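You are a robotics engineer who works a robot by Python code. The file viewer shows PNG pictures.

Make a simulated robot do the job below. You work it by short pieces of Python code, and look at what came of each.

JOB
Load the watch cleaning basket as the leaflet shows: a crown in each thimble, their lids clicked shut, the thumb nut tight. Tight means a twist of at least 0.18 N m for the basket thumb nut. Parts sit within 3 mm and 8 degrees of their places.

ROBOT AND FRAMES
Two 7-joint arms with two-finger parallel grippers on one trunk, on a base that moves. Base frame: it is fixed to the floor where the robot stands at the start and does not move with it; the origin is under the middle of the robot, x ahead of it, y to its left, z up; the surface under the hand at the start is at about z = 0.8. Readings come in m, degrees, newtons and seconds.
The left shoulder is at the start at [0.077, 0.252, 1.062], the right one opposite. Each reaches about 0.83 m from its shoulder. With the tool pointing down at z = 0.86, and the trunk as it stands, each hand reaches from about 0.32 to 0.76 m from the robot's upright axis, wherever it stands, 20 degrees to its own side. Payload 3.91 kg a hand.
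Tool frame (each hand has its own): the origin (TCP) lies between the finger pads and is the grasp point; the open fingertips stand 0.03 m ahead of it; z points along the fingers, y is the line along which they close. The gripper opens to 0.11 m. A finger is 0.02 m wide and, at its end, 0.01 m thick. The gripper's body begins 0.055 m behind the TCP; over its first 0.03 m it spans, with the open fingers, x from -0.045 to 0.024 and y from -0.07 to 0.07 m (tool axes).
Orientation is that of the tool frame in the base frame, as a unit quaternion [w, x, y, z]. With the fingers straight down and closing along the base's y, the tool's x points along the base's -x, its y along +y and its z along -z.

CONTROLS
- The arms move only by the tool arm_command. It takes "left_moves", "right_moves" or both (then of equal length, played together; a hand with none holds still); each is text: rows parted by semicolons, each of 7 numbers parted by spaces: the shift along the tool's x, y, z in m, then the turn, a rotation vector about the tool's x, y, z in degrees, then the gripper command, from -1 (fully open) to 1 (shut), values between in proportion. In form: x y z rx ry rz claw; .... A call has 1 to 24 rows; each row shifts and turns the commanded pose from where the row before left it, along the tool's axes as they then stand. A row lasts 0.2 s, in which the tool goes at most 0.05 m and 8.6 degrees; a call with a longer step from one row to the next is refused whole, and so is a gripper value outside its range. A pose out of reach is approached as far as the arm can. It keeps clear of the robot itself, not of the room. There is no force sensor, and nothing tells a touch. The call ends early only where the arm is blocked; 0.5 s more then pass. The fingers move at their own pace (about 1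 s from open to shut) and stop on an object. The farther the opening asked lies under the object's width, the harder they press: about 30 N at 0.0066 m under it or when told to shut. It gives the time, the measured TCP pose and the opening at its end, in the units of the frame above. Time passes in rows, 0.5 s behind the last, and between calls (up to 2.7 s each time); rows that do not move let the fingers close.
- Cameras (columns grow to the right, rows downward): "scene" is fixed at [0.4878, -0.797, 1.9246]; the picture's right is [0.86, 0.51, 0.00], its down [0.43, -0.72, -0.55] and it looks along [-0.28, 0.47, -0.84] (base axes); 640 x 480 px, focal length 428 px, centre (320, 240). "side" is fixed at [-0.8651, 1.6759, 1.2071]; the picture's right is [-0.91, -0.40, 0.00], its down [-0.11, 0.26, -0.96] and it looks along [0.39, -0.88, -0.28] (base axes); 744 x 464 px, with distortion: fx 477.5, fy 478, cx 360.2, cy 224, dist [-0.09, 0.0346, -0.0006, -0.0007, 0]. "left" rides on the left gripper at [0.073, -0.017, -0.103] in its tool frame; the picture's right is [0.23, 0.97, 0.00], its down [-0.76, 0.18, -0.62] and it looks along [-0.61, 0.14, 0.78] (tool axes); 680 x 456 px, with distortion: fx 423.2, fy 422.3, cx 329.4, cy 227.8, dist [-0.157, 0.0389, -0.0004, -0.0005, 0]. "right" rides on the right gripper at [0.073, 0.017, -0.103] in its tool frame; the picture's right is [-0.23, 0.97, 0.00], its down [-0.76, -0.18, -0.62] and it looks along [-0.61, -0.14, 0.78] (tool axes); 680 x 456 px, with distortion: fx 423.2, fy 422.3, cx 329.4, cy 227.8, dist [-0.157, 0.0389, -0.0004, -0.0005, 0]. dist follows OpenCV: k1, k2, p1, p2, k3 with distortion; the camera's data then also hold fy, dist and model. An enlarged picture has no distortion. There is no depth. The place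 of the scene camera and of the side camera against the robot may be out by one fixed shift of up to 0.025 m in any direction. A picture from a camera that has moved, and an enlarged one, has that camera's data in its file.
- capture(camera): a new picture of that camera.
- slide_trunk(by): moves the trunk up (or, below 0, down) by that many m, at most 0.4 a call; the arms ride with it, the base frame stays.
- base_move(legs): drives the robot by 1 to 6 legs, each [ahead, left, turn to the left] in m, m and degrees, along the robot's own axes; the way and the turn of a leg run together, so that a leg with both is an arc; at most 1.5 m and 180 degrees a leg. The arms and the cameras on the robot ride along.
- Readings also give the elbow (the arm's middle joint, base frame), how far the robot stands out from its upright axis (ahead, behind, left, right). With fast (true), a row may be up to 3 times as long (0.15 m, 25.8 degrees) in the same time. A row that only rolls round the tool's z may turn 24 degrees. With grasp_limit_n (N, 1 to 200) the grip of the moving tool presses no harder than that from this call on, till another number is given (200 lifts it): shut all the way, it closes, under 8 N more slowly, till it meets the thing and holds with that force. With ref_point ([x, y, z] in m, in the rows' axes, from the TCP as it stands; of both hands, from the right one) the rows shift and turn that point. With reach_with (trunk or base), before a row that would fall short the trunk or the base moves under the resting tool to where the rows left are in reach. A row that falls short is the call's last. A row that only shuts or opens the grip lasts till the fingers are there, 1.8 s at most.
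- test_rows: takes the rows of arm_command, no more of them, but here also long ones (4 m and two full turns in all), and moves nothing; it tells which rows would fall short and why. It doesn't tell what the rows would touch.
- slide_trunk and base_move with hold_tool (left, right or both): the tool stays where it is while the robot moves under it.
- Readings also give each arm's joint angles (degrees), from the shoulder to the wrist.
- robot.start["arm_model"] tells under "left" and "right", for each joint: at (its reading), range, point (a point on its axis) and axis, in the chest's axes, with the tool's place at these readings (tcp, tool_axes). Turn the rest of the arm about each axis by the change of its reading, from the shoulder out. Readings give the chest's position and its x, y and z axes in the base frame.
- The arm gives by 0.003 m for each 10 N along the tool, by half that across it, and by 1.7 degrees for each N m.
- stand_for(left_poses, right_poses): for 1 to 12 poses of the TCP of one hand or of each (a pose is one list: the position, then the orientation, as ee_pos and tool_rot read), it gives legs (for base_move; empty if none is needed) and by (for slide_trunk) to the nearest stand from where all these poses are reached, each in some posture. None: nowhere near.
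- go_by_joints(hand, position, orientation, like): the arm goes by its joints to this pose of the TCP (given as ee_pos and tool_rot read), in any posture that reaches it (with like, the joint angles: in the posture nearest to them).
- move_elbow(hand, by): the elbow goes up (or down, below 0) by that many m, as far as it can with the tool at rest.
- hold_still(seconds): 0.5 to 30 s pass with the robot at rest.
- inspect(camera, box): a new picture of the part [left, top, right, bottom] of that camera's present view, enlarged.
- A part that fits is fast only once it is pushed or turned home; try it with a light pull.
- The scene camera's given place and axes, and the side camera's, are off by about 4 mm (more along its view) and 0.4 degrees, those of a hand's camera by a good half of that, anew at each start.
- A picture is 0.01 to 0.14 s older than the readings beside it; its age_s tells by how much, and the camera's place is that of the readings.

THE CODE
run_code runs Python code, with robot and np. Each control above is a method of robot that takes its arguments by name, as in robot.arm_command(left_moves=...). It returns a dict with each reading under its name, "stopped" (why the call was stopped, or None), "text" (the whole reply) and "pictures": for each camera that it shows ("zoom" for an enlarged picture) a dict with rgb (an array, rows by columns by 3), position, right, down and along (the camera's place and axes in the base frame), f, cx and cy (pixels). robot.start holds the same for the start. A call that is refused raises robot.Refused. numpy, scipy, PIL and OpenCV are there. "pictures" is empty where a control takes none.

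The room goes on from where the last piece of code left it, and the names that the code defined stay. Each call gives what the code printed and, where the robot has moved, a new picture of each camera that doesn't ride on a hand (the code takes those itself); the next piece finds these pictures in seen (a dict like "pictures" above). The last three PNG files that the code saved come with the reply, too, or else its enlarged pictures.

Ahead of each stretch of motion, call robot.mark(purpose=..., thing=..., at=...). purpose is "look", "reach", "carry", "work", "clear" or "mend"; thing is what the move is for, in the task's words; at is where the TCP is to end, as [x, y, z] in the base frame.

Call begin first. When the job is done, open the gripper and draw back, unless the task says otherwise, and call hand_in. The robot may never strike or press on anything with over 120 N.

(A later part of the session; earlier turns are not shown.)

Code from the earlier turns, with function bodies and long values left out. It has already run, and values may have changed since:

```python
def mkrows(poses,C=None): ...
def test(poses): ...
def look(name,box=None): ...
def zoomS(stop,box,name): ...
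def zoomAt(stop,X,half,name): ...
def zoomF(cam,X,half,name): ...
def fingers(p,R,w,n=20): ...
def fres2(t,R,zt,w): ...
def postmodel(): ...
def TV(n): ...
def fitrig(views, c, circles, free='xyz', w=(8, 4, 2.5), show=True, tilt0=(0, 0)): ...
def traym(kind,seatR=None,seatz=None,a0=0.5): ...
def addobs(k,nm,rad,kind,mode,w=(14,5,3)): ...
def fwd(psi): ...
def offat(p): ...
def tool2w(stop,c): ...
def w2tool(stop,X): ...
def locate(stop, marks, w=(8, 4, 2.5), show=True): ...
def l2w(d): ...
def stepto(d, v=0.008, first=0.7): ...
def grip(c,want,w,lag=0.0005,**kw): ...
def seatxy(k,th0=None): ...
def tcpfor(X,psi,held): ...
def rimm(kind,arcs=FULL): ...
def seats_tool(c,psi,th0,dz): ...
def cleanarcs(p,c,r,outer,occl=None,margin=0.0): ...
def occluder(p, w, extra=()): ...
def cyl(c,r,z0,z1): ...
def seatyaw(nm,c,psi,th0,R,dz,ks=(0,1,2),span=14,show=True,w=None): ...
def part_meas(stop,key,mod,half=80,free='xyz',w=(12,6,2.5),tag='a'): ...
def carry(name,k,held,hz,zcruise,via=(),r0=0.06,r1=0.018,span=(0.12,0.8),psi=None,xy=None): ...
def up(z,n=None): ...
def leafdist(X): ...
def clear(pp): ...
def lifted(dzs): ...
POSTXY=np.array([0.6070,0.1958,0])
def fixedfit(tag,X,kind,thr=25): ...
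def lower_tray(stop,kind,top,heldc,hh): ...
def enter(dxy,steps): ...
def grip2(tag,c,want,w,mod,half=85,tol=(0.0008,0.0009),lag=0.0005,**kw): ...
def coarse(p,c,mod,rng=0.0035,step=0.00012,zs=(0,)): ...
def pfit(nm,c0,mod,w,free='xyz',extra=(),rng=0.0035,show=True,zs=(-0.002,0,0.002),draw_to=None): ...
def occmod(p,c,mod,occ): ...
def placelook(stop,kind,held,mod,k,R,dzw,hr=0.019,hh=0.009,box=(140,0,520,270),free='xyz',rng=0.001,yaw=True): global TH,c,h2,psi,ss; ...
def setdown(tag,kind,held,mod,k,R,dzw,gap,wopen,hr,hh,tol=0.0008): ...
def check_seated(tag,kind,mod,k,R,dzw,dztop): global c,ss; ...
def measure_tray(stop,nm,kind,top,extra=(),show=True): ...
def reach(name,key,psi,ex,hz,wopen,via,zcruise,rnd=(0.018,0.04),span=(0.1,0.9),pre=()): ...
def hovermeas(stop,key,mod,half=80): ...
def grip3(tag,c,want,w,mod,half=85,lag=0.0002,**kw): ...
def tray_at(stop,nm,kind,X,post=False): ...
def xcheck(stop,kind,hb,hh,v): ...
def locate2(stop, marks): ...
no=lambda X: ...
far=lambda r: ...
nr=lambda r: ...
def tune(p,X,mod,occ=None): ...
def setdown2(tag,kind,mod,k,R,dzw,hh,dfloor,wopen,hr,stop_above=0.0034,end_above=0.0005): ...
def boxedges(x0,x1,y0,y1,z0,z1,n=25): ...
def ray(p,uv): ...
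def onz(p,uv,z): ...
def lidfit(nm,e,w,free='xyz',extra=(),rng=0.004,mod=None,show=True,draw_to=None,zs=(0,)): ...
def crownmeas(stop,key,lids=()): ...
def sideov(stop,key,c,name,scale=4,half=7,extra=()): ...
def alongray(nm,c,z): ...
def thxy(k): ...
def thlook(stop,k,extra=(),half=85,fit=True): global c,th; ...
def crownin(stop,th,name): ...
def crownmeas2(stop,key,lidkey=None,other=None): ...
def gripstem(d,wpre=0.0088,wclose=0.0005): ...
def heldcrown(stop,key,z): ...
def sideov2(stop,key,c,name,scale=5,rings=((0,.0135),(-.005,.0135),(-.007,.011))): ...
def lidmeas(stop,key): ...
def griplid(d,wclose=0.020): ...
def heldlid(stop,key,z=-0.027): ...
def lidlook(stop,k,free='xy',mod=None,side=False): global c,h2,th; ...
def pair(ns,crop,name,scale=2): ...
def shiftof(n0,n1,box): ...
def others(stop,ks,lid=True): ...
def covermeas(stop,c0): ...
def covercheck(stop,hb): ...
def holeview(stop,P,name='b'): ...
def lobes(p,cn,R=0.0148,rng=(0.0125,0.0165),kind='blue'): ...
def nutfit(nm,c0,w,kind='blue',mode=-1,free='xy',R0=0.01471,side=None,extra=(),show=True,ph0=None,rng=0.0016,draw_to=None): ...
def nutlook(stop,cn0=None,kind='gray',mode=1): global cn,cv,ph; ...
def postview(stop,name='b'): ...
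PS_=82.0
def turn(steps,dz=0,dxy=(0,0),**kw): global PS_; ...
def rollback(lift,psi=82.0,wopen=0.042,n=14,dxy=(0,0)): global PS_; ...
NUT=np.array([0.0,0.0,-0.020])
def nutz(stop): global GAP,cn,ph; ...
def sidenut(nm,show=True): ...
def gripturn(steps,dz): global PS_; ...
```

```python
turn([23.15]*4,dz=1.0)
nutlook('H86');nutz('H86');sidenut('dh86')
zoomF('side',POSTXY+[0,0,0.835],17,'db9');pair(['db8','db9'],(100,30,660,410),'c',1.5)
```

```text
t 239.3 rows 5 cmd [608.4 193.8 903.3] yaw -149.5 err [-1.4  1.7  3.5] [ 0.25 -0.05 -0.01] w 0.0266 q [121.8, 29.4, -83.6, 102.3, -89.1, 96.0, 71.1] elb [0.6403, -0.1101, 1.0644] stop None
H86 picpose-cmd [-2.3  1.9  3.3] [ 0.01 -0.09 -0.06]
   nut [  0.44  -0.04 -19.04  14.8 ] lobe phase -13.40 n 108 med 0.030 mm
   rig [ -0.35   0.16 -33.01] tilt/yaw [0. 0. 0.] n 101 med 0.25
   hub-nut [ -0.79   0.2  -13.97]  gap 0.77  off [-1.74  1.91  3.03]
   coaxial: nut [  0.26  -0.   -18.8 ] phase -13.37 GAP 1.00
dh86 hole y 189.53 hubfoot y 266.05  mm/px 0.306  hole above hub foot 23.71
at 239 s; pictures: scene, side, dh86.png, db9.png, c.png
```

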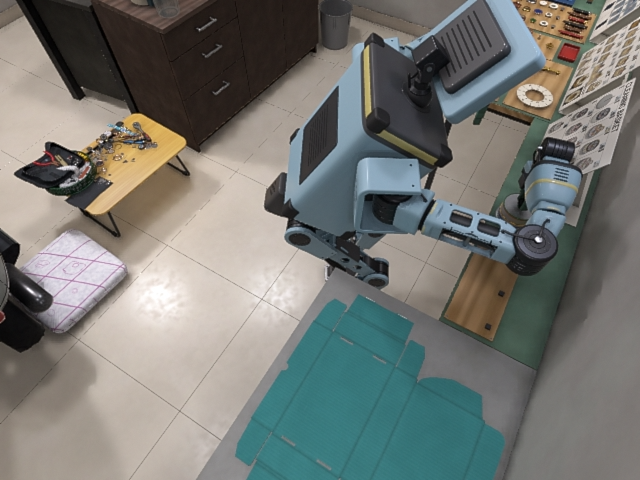

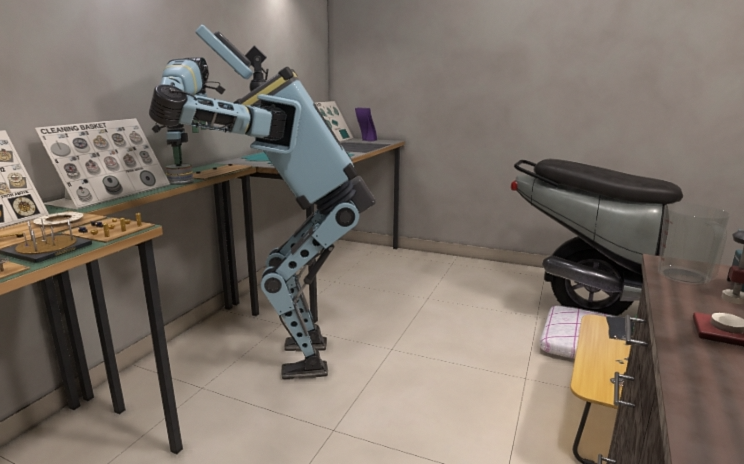

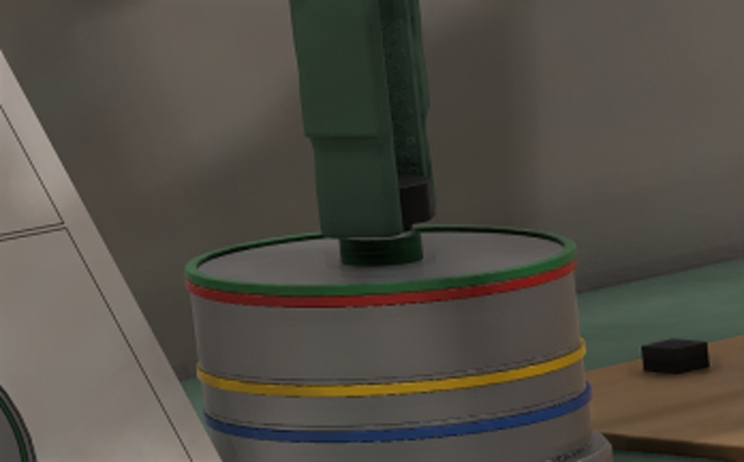

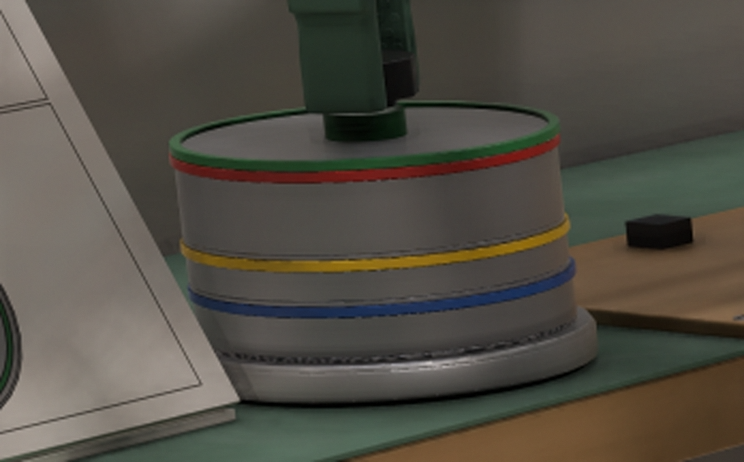

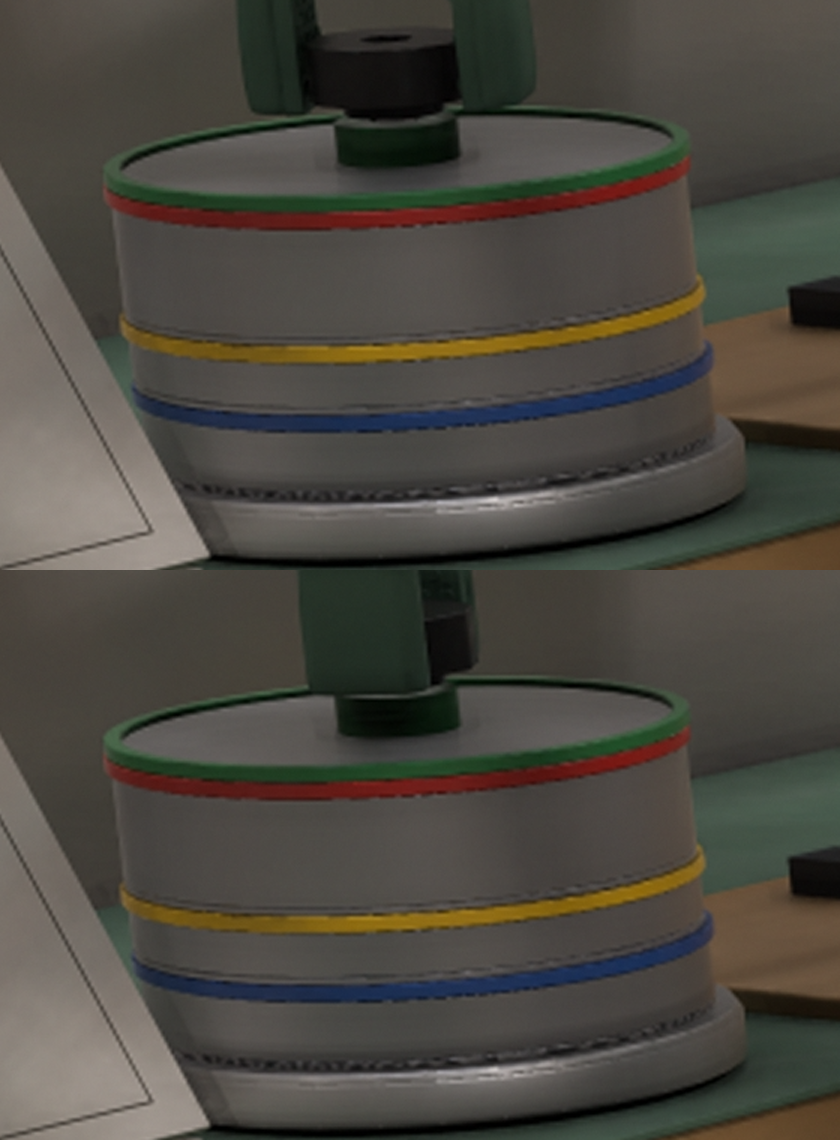

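```python
turn([23.15]*4)
nutlook('H87');nutz('H87');sidenut('dh87')
zoomF('side',POSTXY+[0,0,0.835],17,'db10');pair(['db9','db10'],(100,30,660,410),'c',1.5)
pair(['dh83','dh87'],(290,150,460,280),'d',5)
```

```text
t 240.4 rows 4 cmd [608.4 193.8 903.3] yaw 117.9 err [-1.4  2.6  3.7] [-0.06 -0.1   0.41] w 0.0266 q [121.6, 29.3, -83.5, 102.2, -89.3, 96.3, 163.3] elb [0.6385, -0.1083, 1.0624] stop None
H87 picpose-cmd [-2.   1.4  4.2] [-0.13  0.02  0.37]
   nut [  0.25   0.01 -18.8   14.8 ] lobe phase -13.36 n 108 med 0.032 mm
   rig [ -0.37  -0.01 -32.57] tilt/yaw [0. 0. 0.] n 101 med 0.25
   hub-nut [ -0.62  -0.02 -13.77]  gap 0.57  off [-1.54  2.27  2.6 ]
   coaxial: nut [  0.25   0.01 -18.8 ] phase -13.37 GAP 0.57
dh87 hole y 182.35 hubfoot y 266.28  mm/px 0.306  hole above hub foot 26.00
at 240 s; pictures: scene, side, db10.png, c.png, d.png
```

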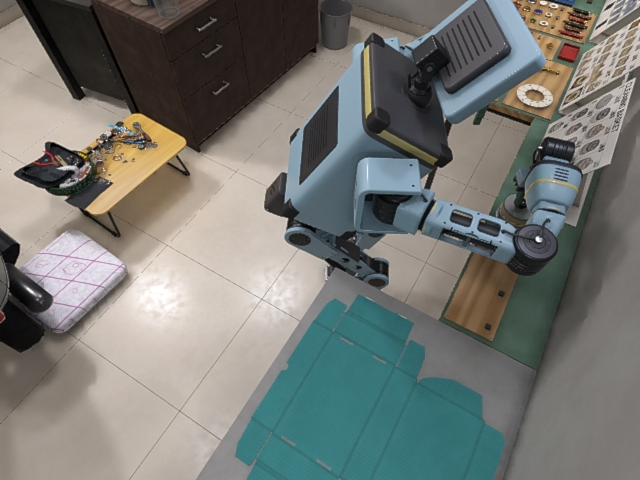

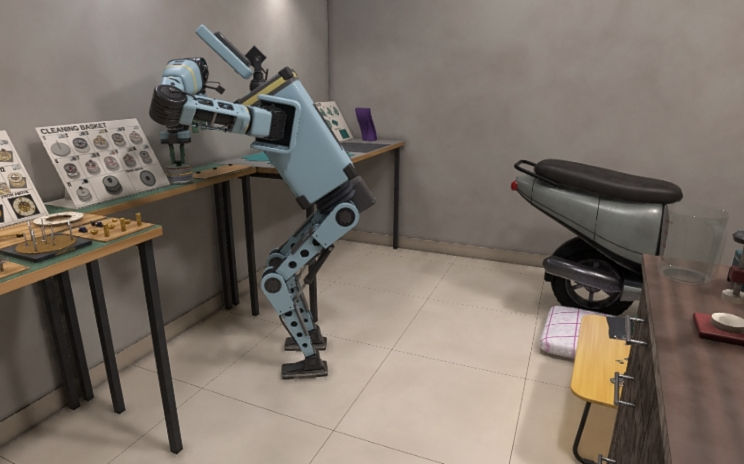

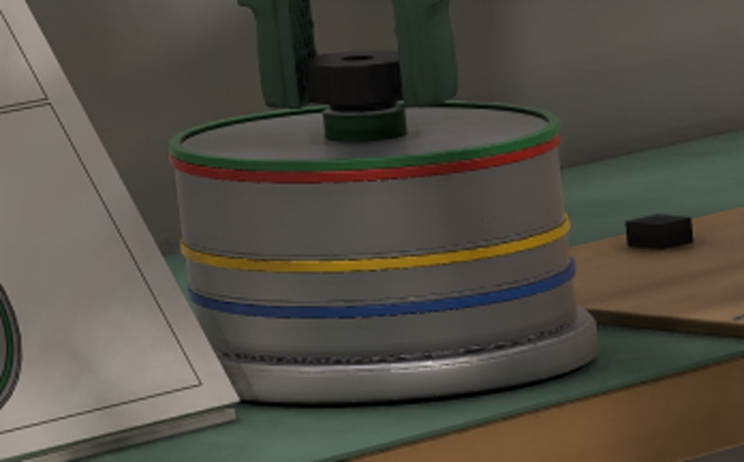

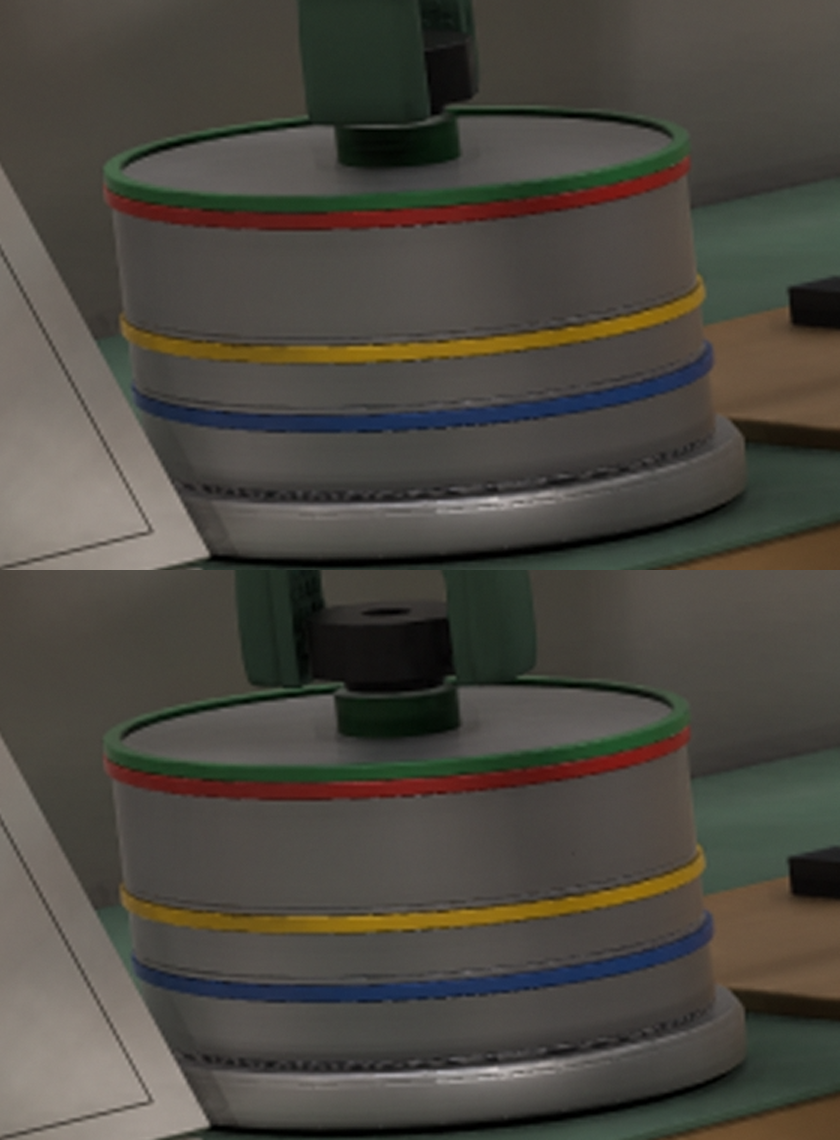

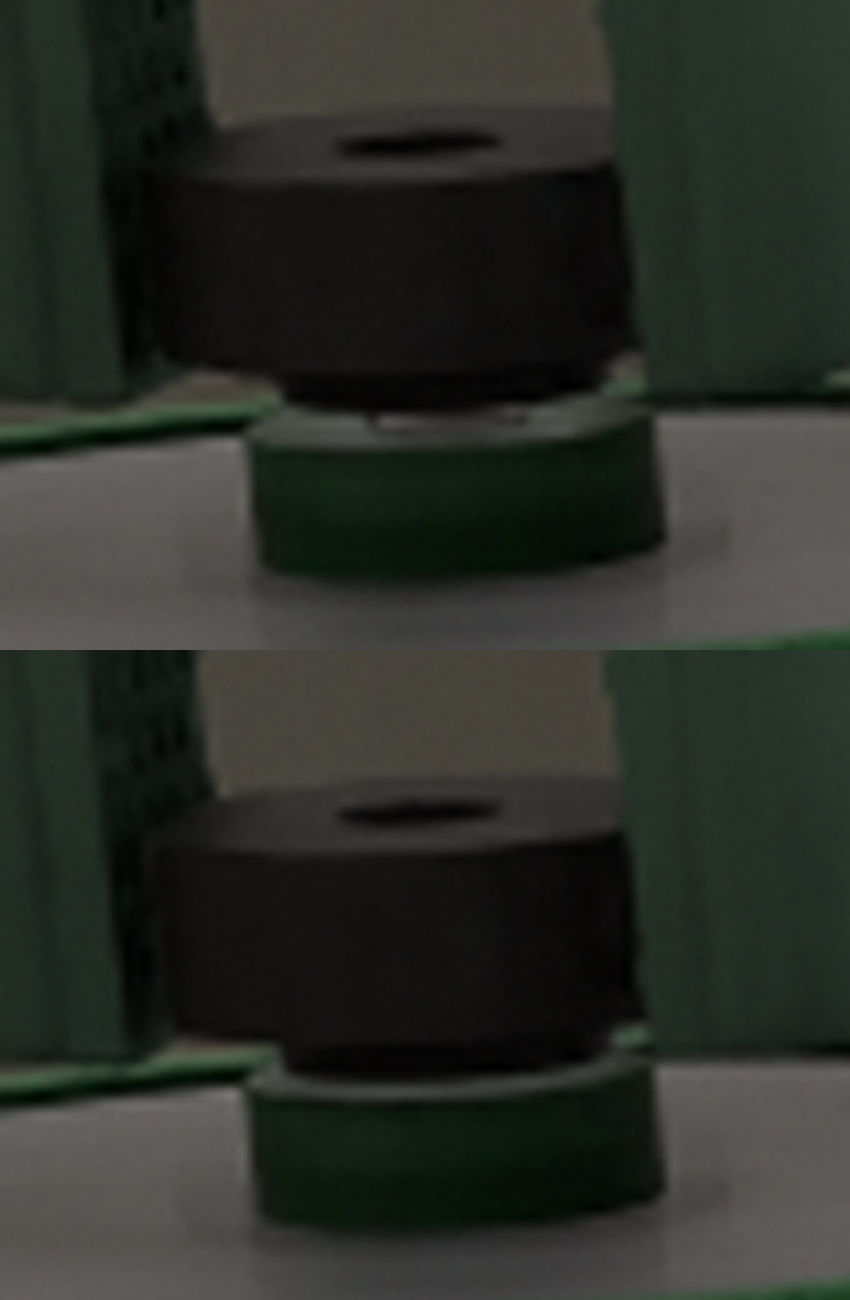

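```python
rollback(4.2,psi=PS_+315)
nutlook('H88');nutz('H88');sidenut('dh88')
```

```text
t 244.3 rows 16 cmd [608.4 193.8 907.5] yaw 72.9 err [-0.4  2.2 -0.4] [0.25 0.04 0.11] w 0.042 q [120.9, 29.3, -81.7, 102.2, -89.6, 97.4, -151.6] elb [0.6364, -0.1084, 1.0541] stop None
H88 picpose-cmd [-2.8  2.2 -0.4] [0.27 0.23 0.26]
   nut [ -0.63   0.17 -18.8   14.8 ] lobe phase -4.29 n 207 med 0.058 mm
   rig [ -0.84   0.01 -33.23] tilt/yaw [0. 0. 0.] n 92 med 0.37
   hub-nut [ -0.21  -0.17 -14.43]  gap 1.23  off [-1.1   2.75 -0.94]
   coaxial: nut [ -0.22   0.   -19.41] phase -4.30 GAP 0.62
dh88 hole y 182.86 hubfoot y 265.84  mm/px 0.306  hole above hub foot 25.71
at 244 s; pictures: scene, side, b.png, a.png, dh88.png
```

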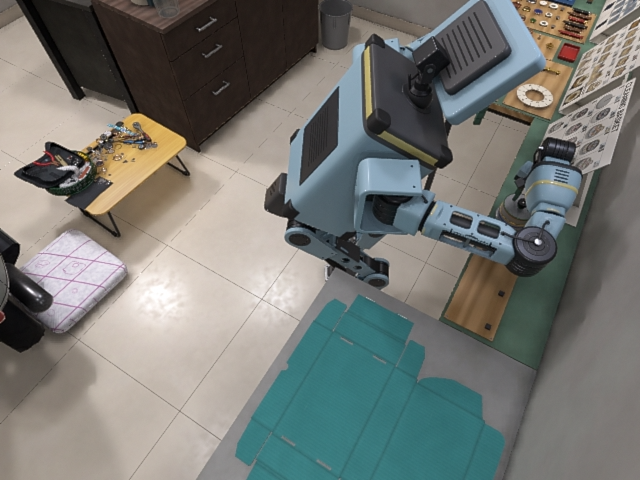

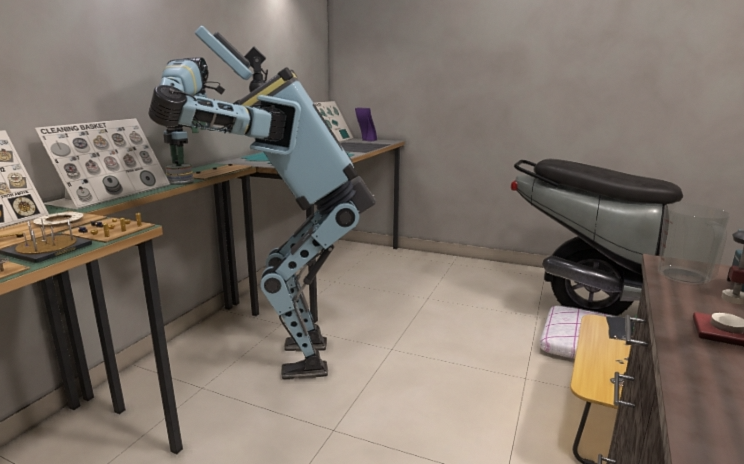

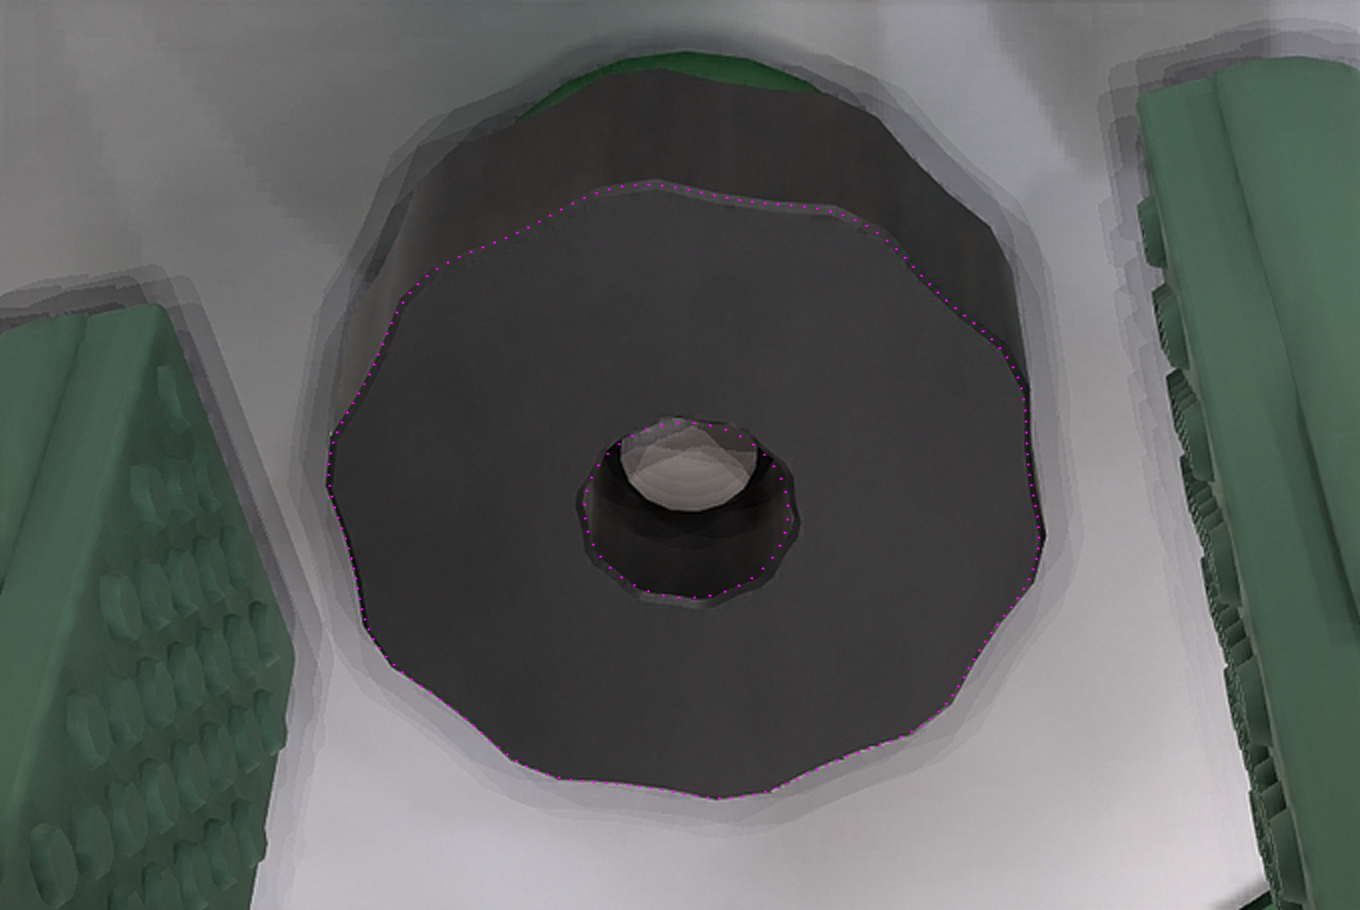

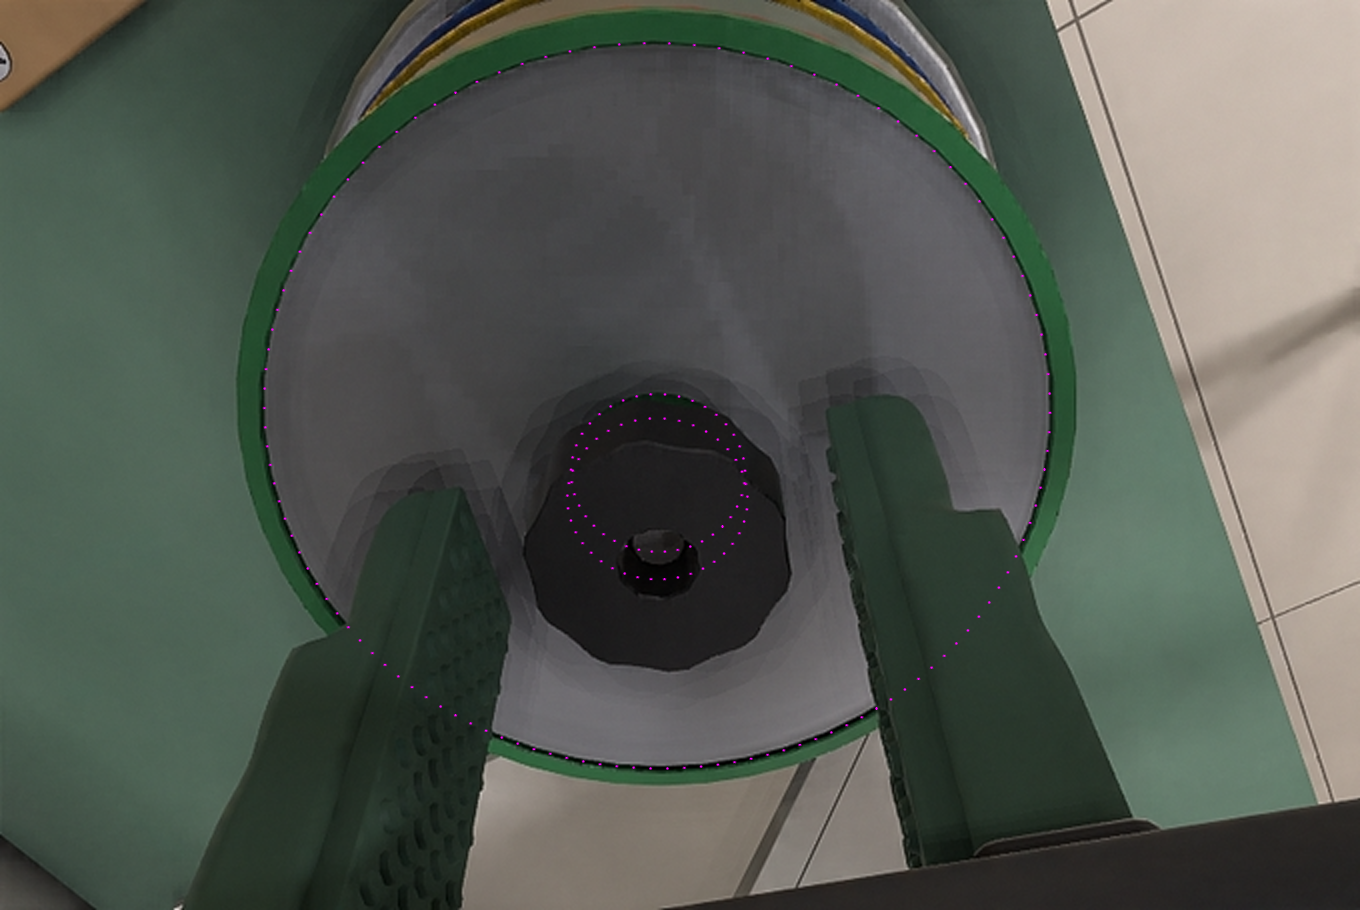

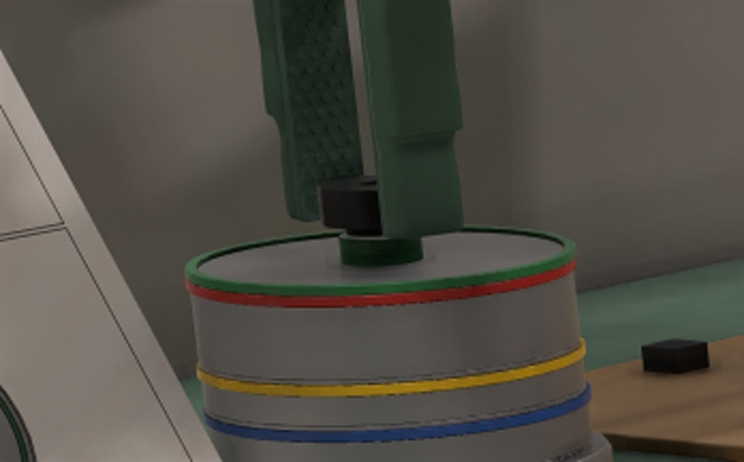

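```python
NUT[:]=[0,0,-0.0188]
gripturn([23.15]*4,7.0)
nutlook('H89');nutz('H89');sidenut('dh89')
zoomF('side',POSTXY+[0,0,0.835],17,'db11');pair(['db10','db11'],(100,30,660,410),'c',1.5)
```

```text
t 246.4 rows 7 cmd [608.4 193.8 900.5] yaw -19.7 err [-1.   2.8  6.2] [-0.13 -0.09  0.12] w 0.027 q [120.6, 29.2, -82.4, 102.0, -89.9, 97.1, -59.1] elb [0.638, -0.1096, 1.0585] stop None
H89 picpose-cmd [-1.4  1.2  5.1] [-0.07 -0.05  0.16]
   nut [ -0.58   0.08 -18.8   14.8 ] lobe phase -4.37 n 110 med 0.037 mm
   rig [ -0.62   0.03 -33.08] tilt/yaw [0. 0. 0.] n 101 med 0.49
   hub-nut [ -0.04  -0.06 -14.28]  gap 1.08  off [-0.78  1.72  5.91]
   coaxial: nut [  0.01  -0.03 -19.61] phase -4.48 GAP 0.27
dh89 hole y 183.40 hubfoot y 266.11  mm/px 0.306  hole above hub foot 25.62
at 246 s; pictures: scene, side, dh89.png, db11.png, c.png
```

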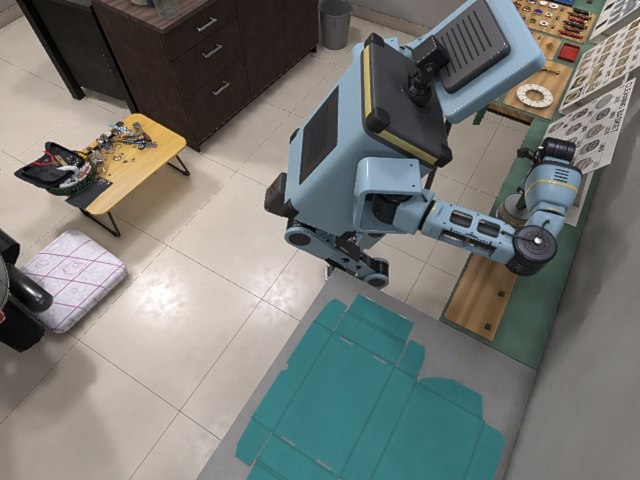

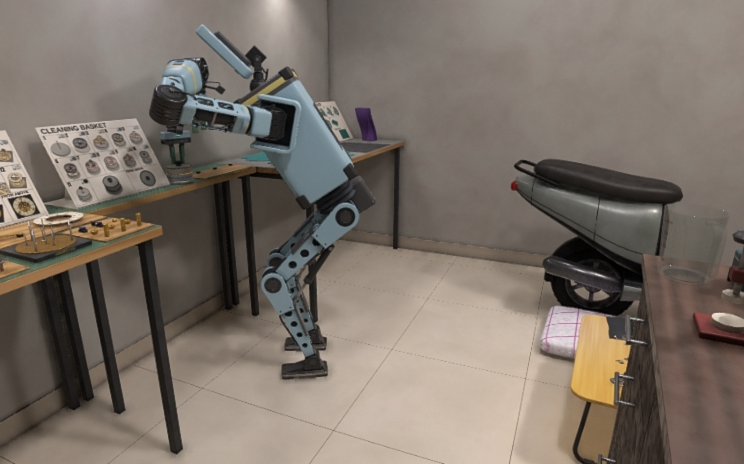

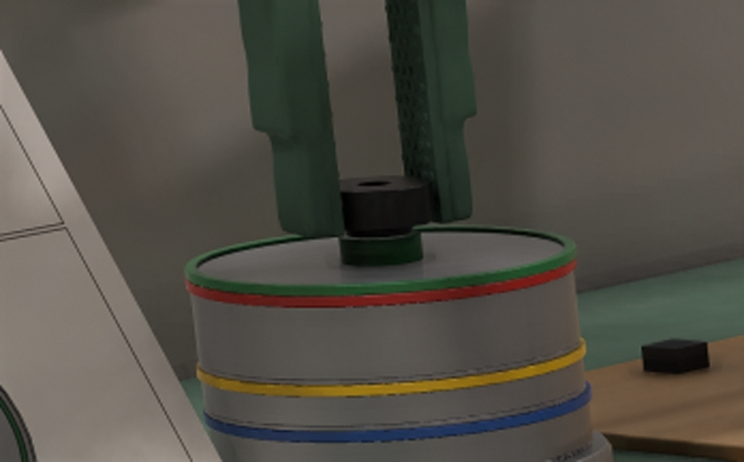

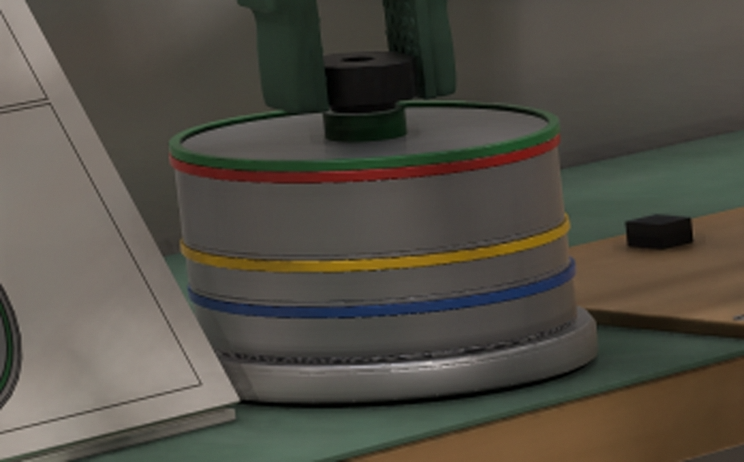

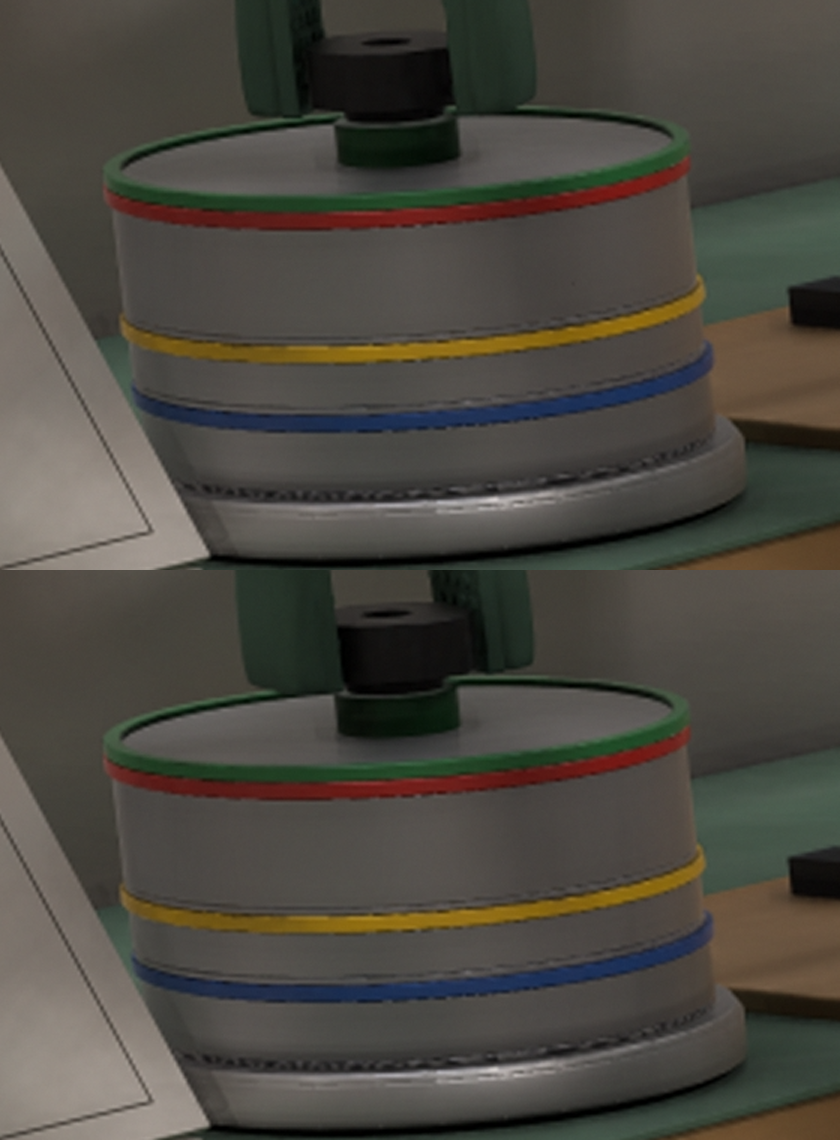

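```python
NB=[11];NH=[89]
def step(steps,dz=0):
    turn(steps,dz=dz)
    NH[0]+=1;NB[0]+=1;h='H%d'%NH[0]
    nutlook(h);sidenut('d'+h.lower())
    zoomF('side',POSTXY+[0,0,0.835],17,'db%d'%NB[0]);pair(['db%d'%(NB[0]-1),'db%d'%NB[0]],(100,30,660,410),'c',1.5)
step([23,23])
```

```text
t 247.1 rows 2 cmd [608.4 193.8 900.5] yaw -65.7 err [-1.4  2.4  6. ] [-0.1   0.06  0.2 ] w 0.027 q [119.9, 29.2, -81.4, 102.1, -90.3, 97.8, -13.0] elb [0.6384, -0.1057, 1.0554] stop None
H90 picpose-cmd [-2.1  1.3  5.5] [-0.11 -0.07  0.09]
   nut [  0.05  -0.06 -19.61  14.8 ] lobe phase -4.48 n 110 med 0.063 mm
   rig [ -0.66   0.1  -32.87] tilt/yaw [0. 0. 0.] n 101 med 0.26
   hub-nut [ -0.7    0.15 -13.26]  gap 0.06  off [-1.17  1.32  5.69]
dh90 hole y 184.00 hubfoot y 266.32  mm/px 0.306  hole above hub foot 25.50
at 247 s; pictures: scene, side, dh90.png, db12.png, c.png
```

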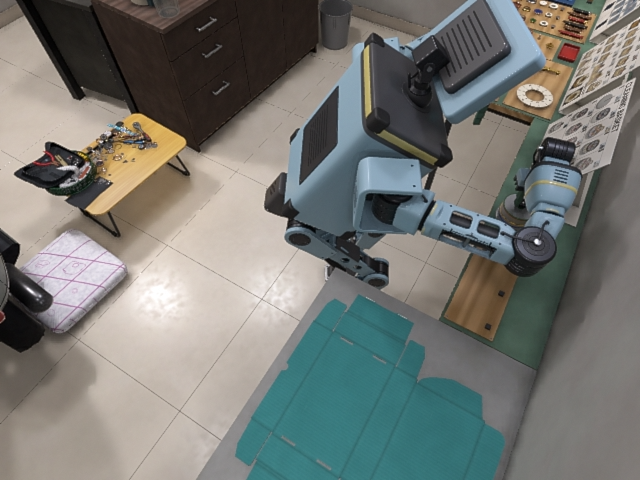

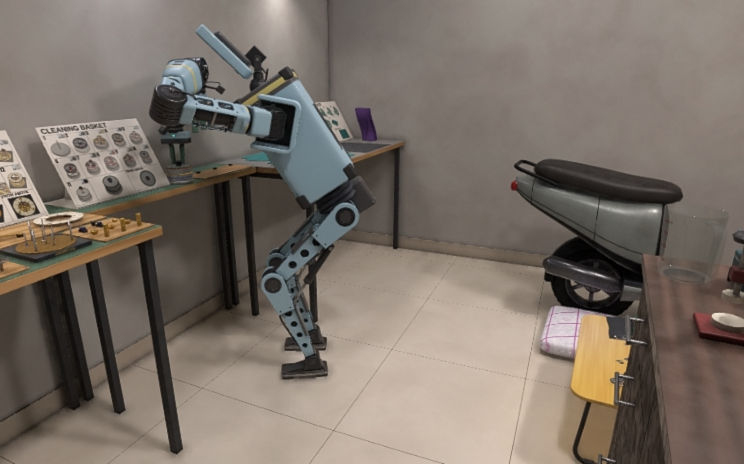

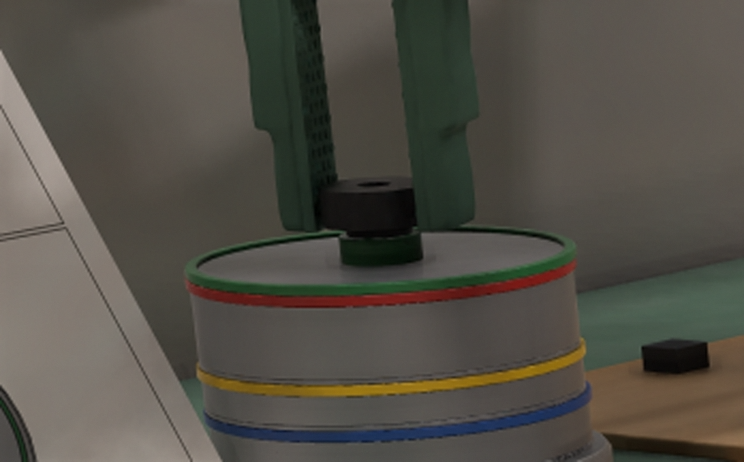

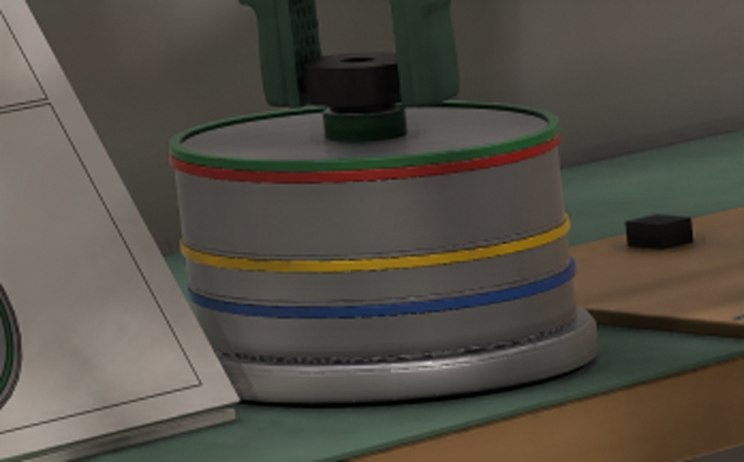

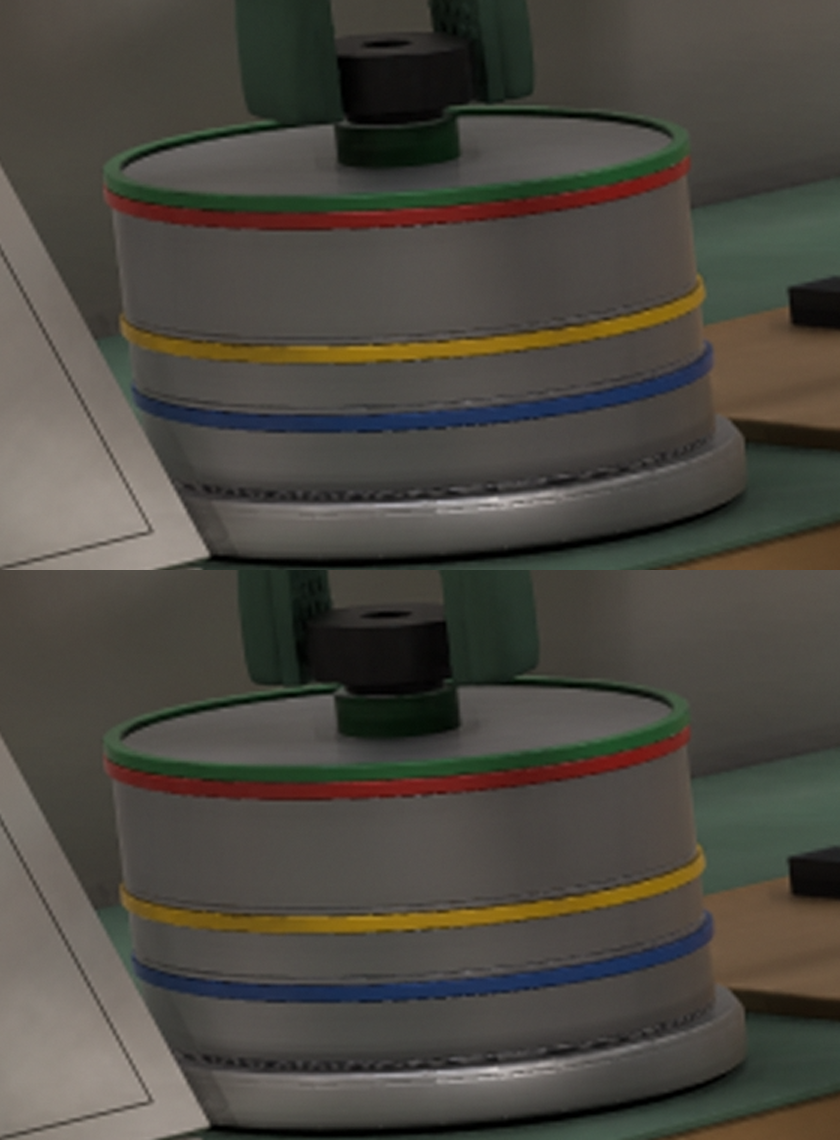

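```python
step([22])
```

```text
t 247.7 rows 1 cmd [608.4 193.8 900.5] yaw -87.7 err [-2.2  1.3  6.8] [-0.08  0.08  0.29] w 0.027 q [121.2, 29.3, -82.5, 102.2, -89.4, 97.1, 9.0] elb [0.6388, -0.1073, 1.0577] stop None
H91 picpose-cmd [-1.9  1.4  5.8] [-0.16  0.02  0.24]
   nut [  0.07  -0.04 -19.61  14.8 ] lobe phase -4.41 n 110 med 0.050 mm
   rig [ -0.7    0.13 -32.79] tilt/yaw [0. 0. 0.] n 101 med 0.27
   hub-nut [ -0.76   0.17 -13.18]  gap -0.02  off [-1.46  1.25  5.61]
dh91 hole y 184.53 hubfoot y 266.39  mm/px 0.306  hole above hub foot 25.36
at 248 s; pictures: scene, side, dh91.png, db13.png, c.png
```

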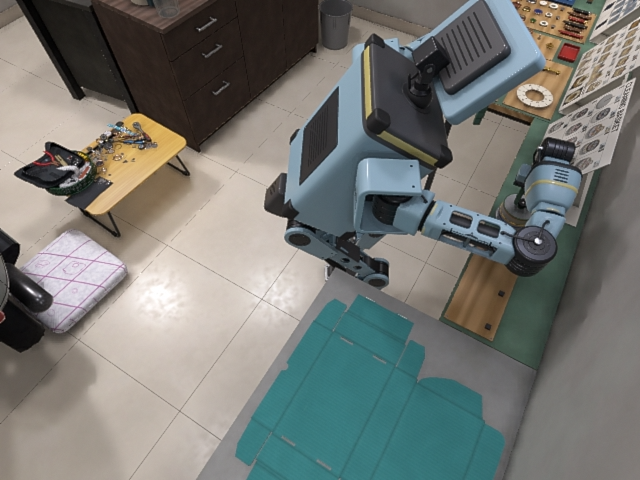

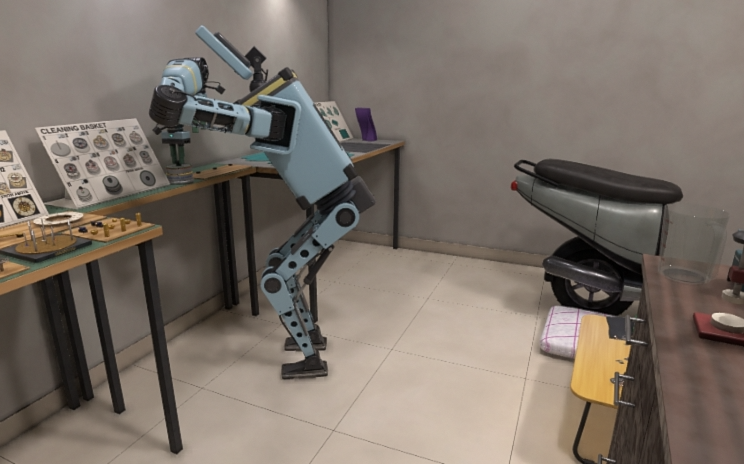

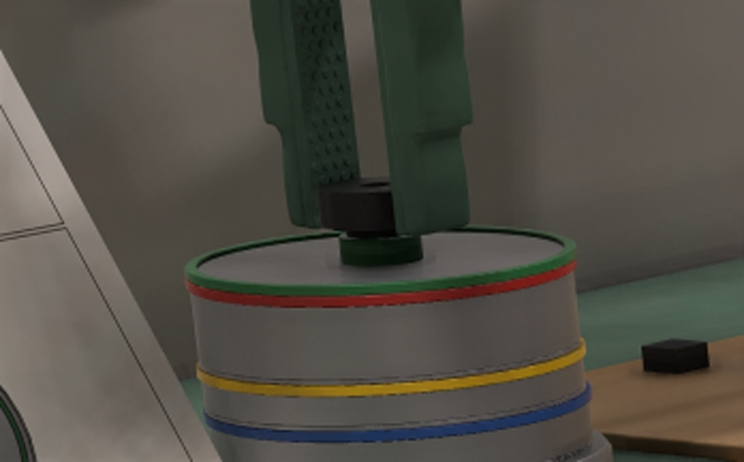

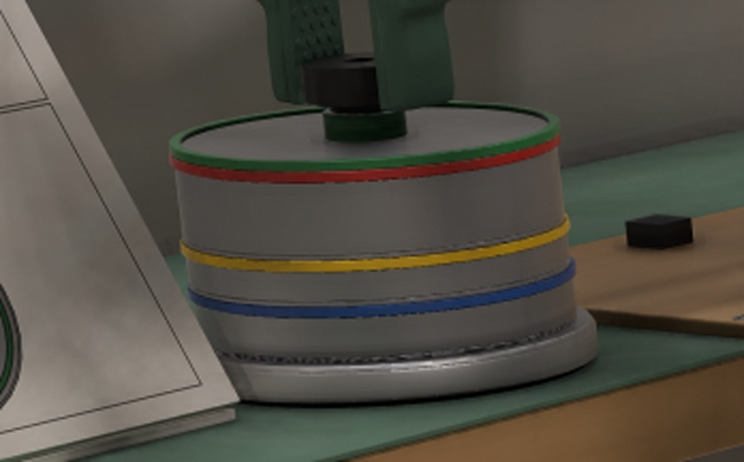

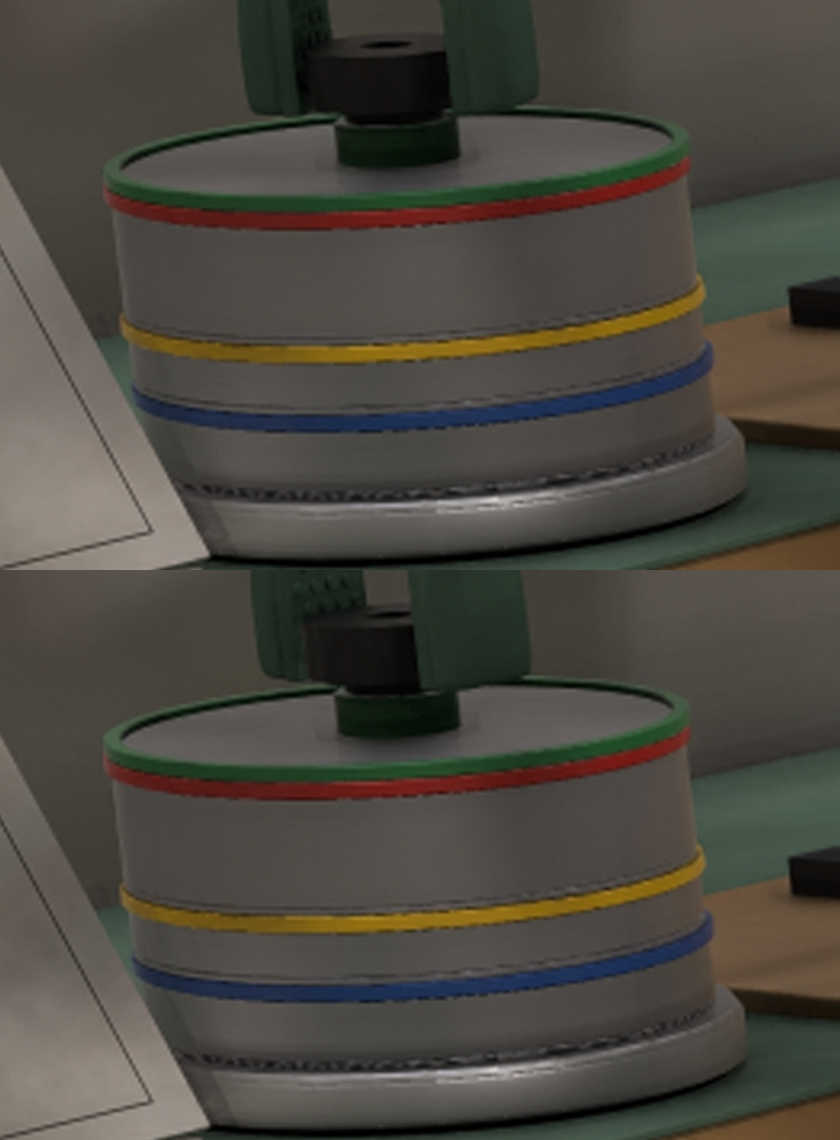

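```python
step([18])
```

```text
t 248.4 rows 1 cmd [608.4 193.8 900.5] yaw -105.7 err [-2.4  1.3  6.7] [-0.07  0.09  0.43] w 0.027 q [121.0, 29.3, -82.2, 102.2, -89.5, 97.3, 26.7] elb [0.6371, -0.1103, 1.0575] stop None
H92 picpose-cmd [-0.5  0.4  4.9] [-0.09  0.09  0.61]
   nut [  0.08  -0.05 -19.61  14.8 ] lobe phase -4.36 n 110 med 0.052 mm
   rig [ -0.73   0.12 -32.68] tilt/yaw [0. 0. 0.] n 101 med 0.29
   hub-nut [ -0.81   0.17 -13.08]  gap -0.12  off [-1.67  1.28  5.51]
dh92 hole y 185.54 hubfoot y 266.38  mm/px 0.306  hole above hub foot 25.04
at 248 s; pictures: scene, side, dh92.png, db14.png, c.png
```

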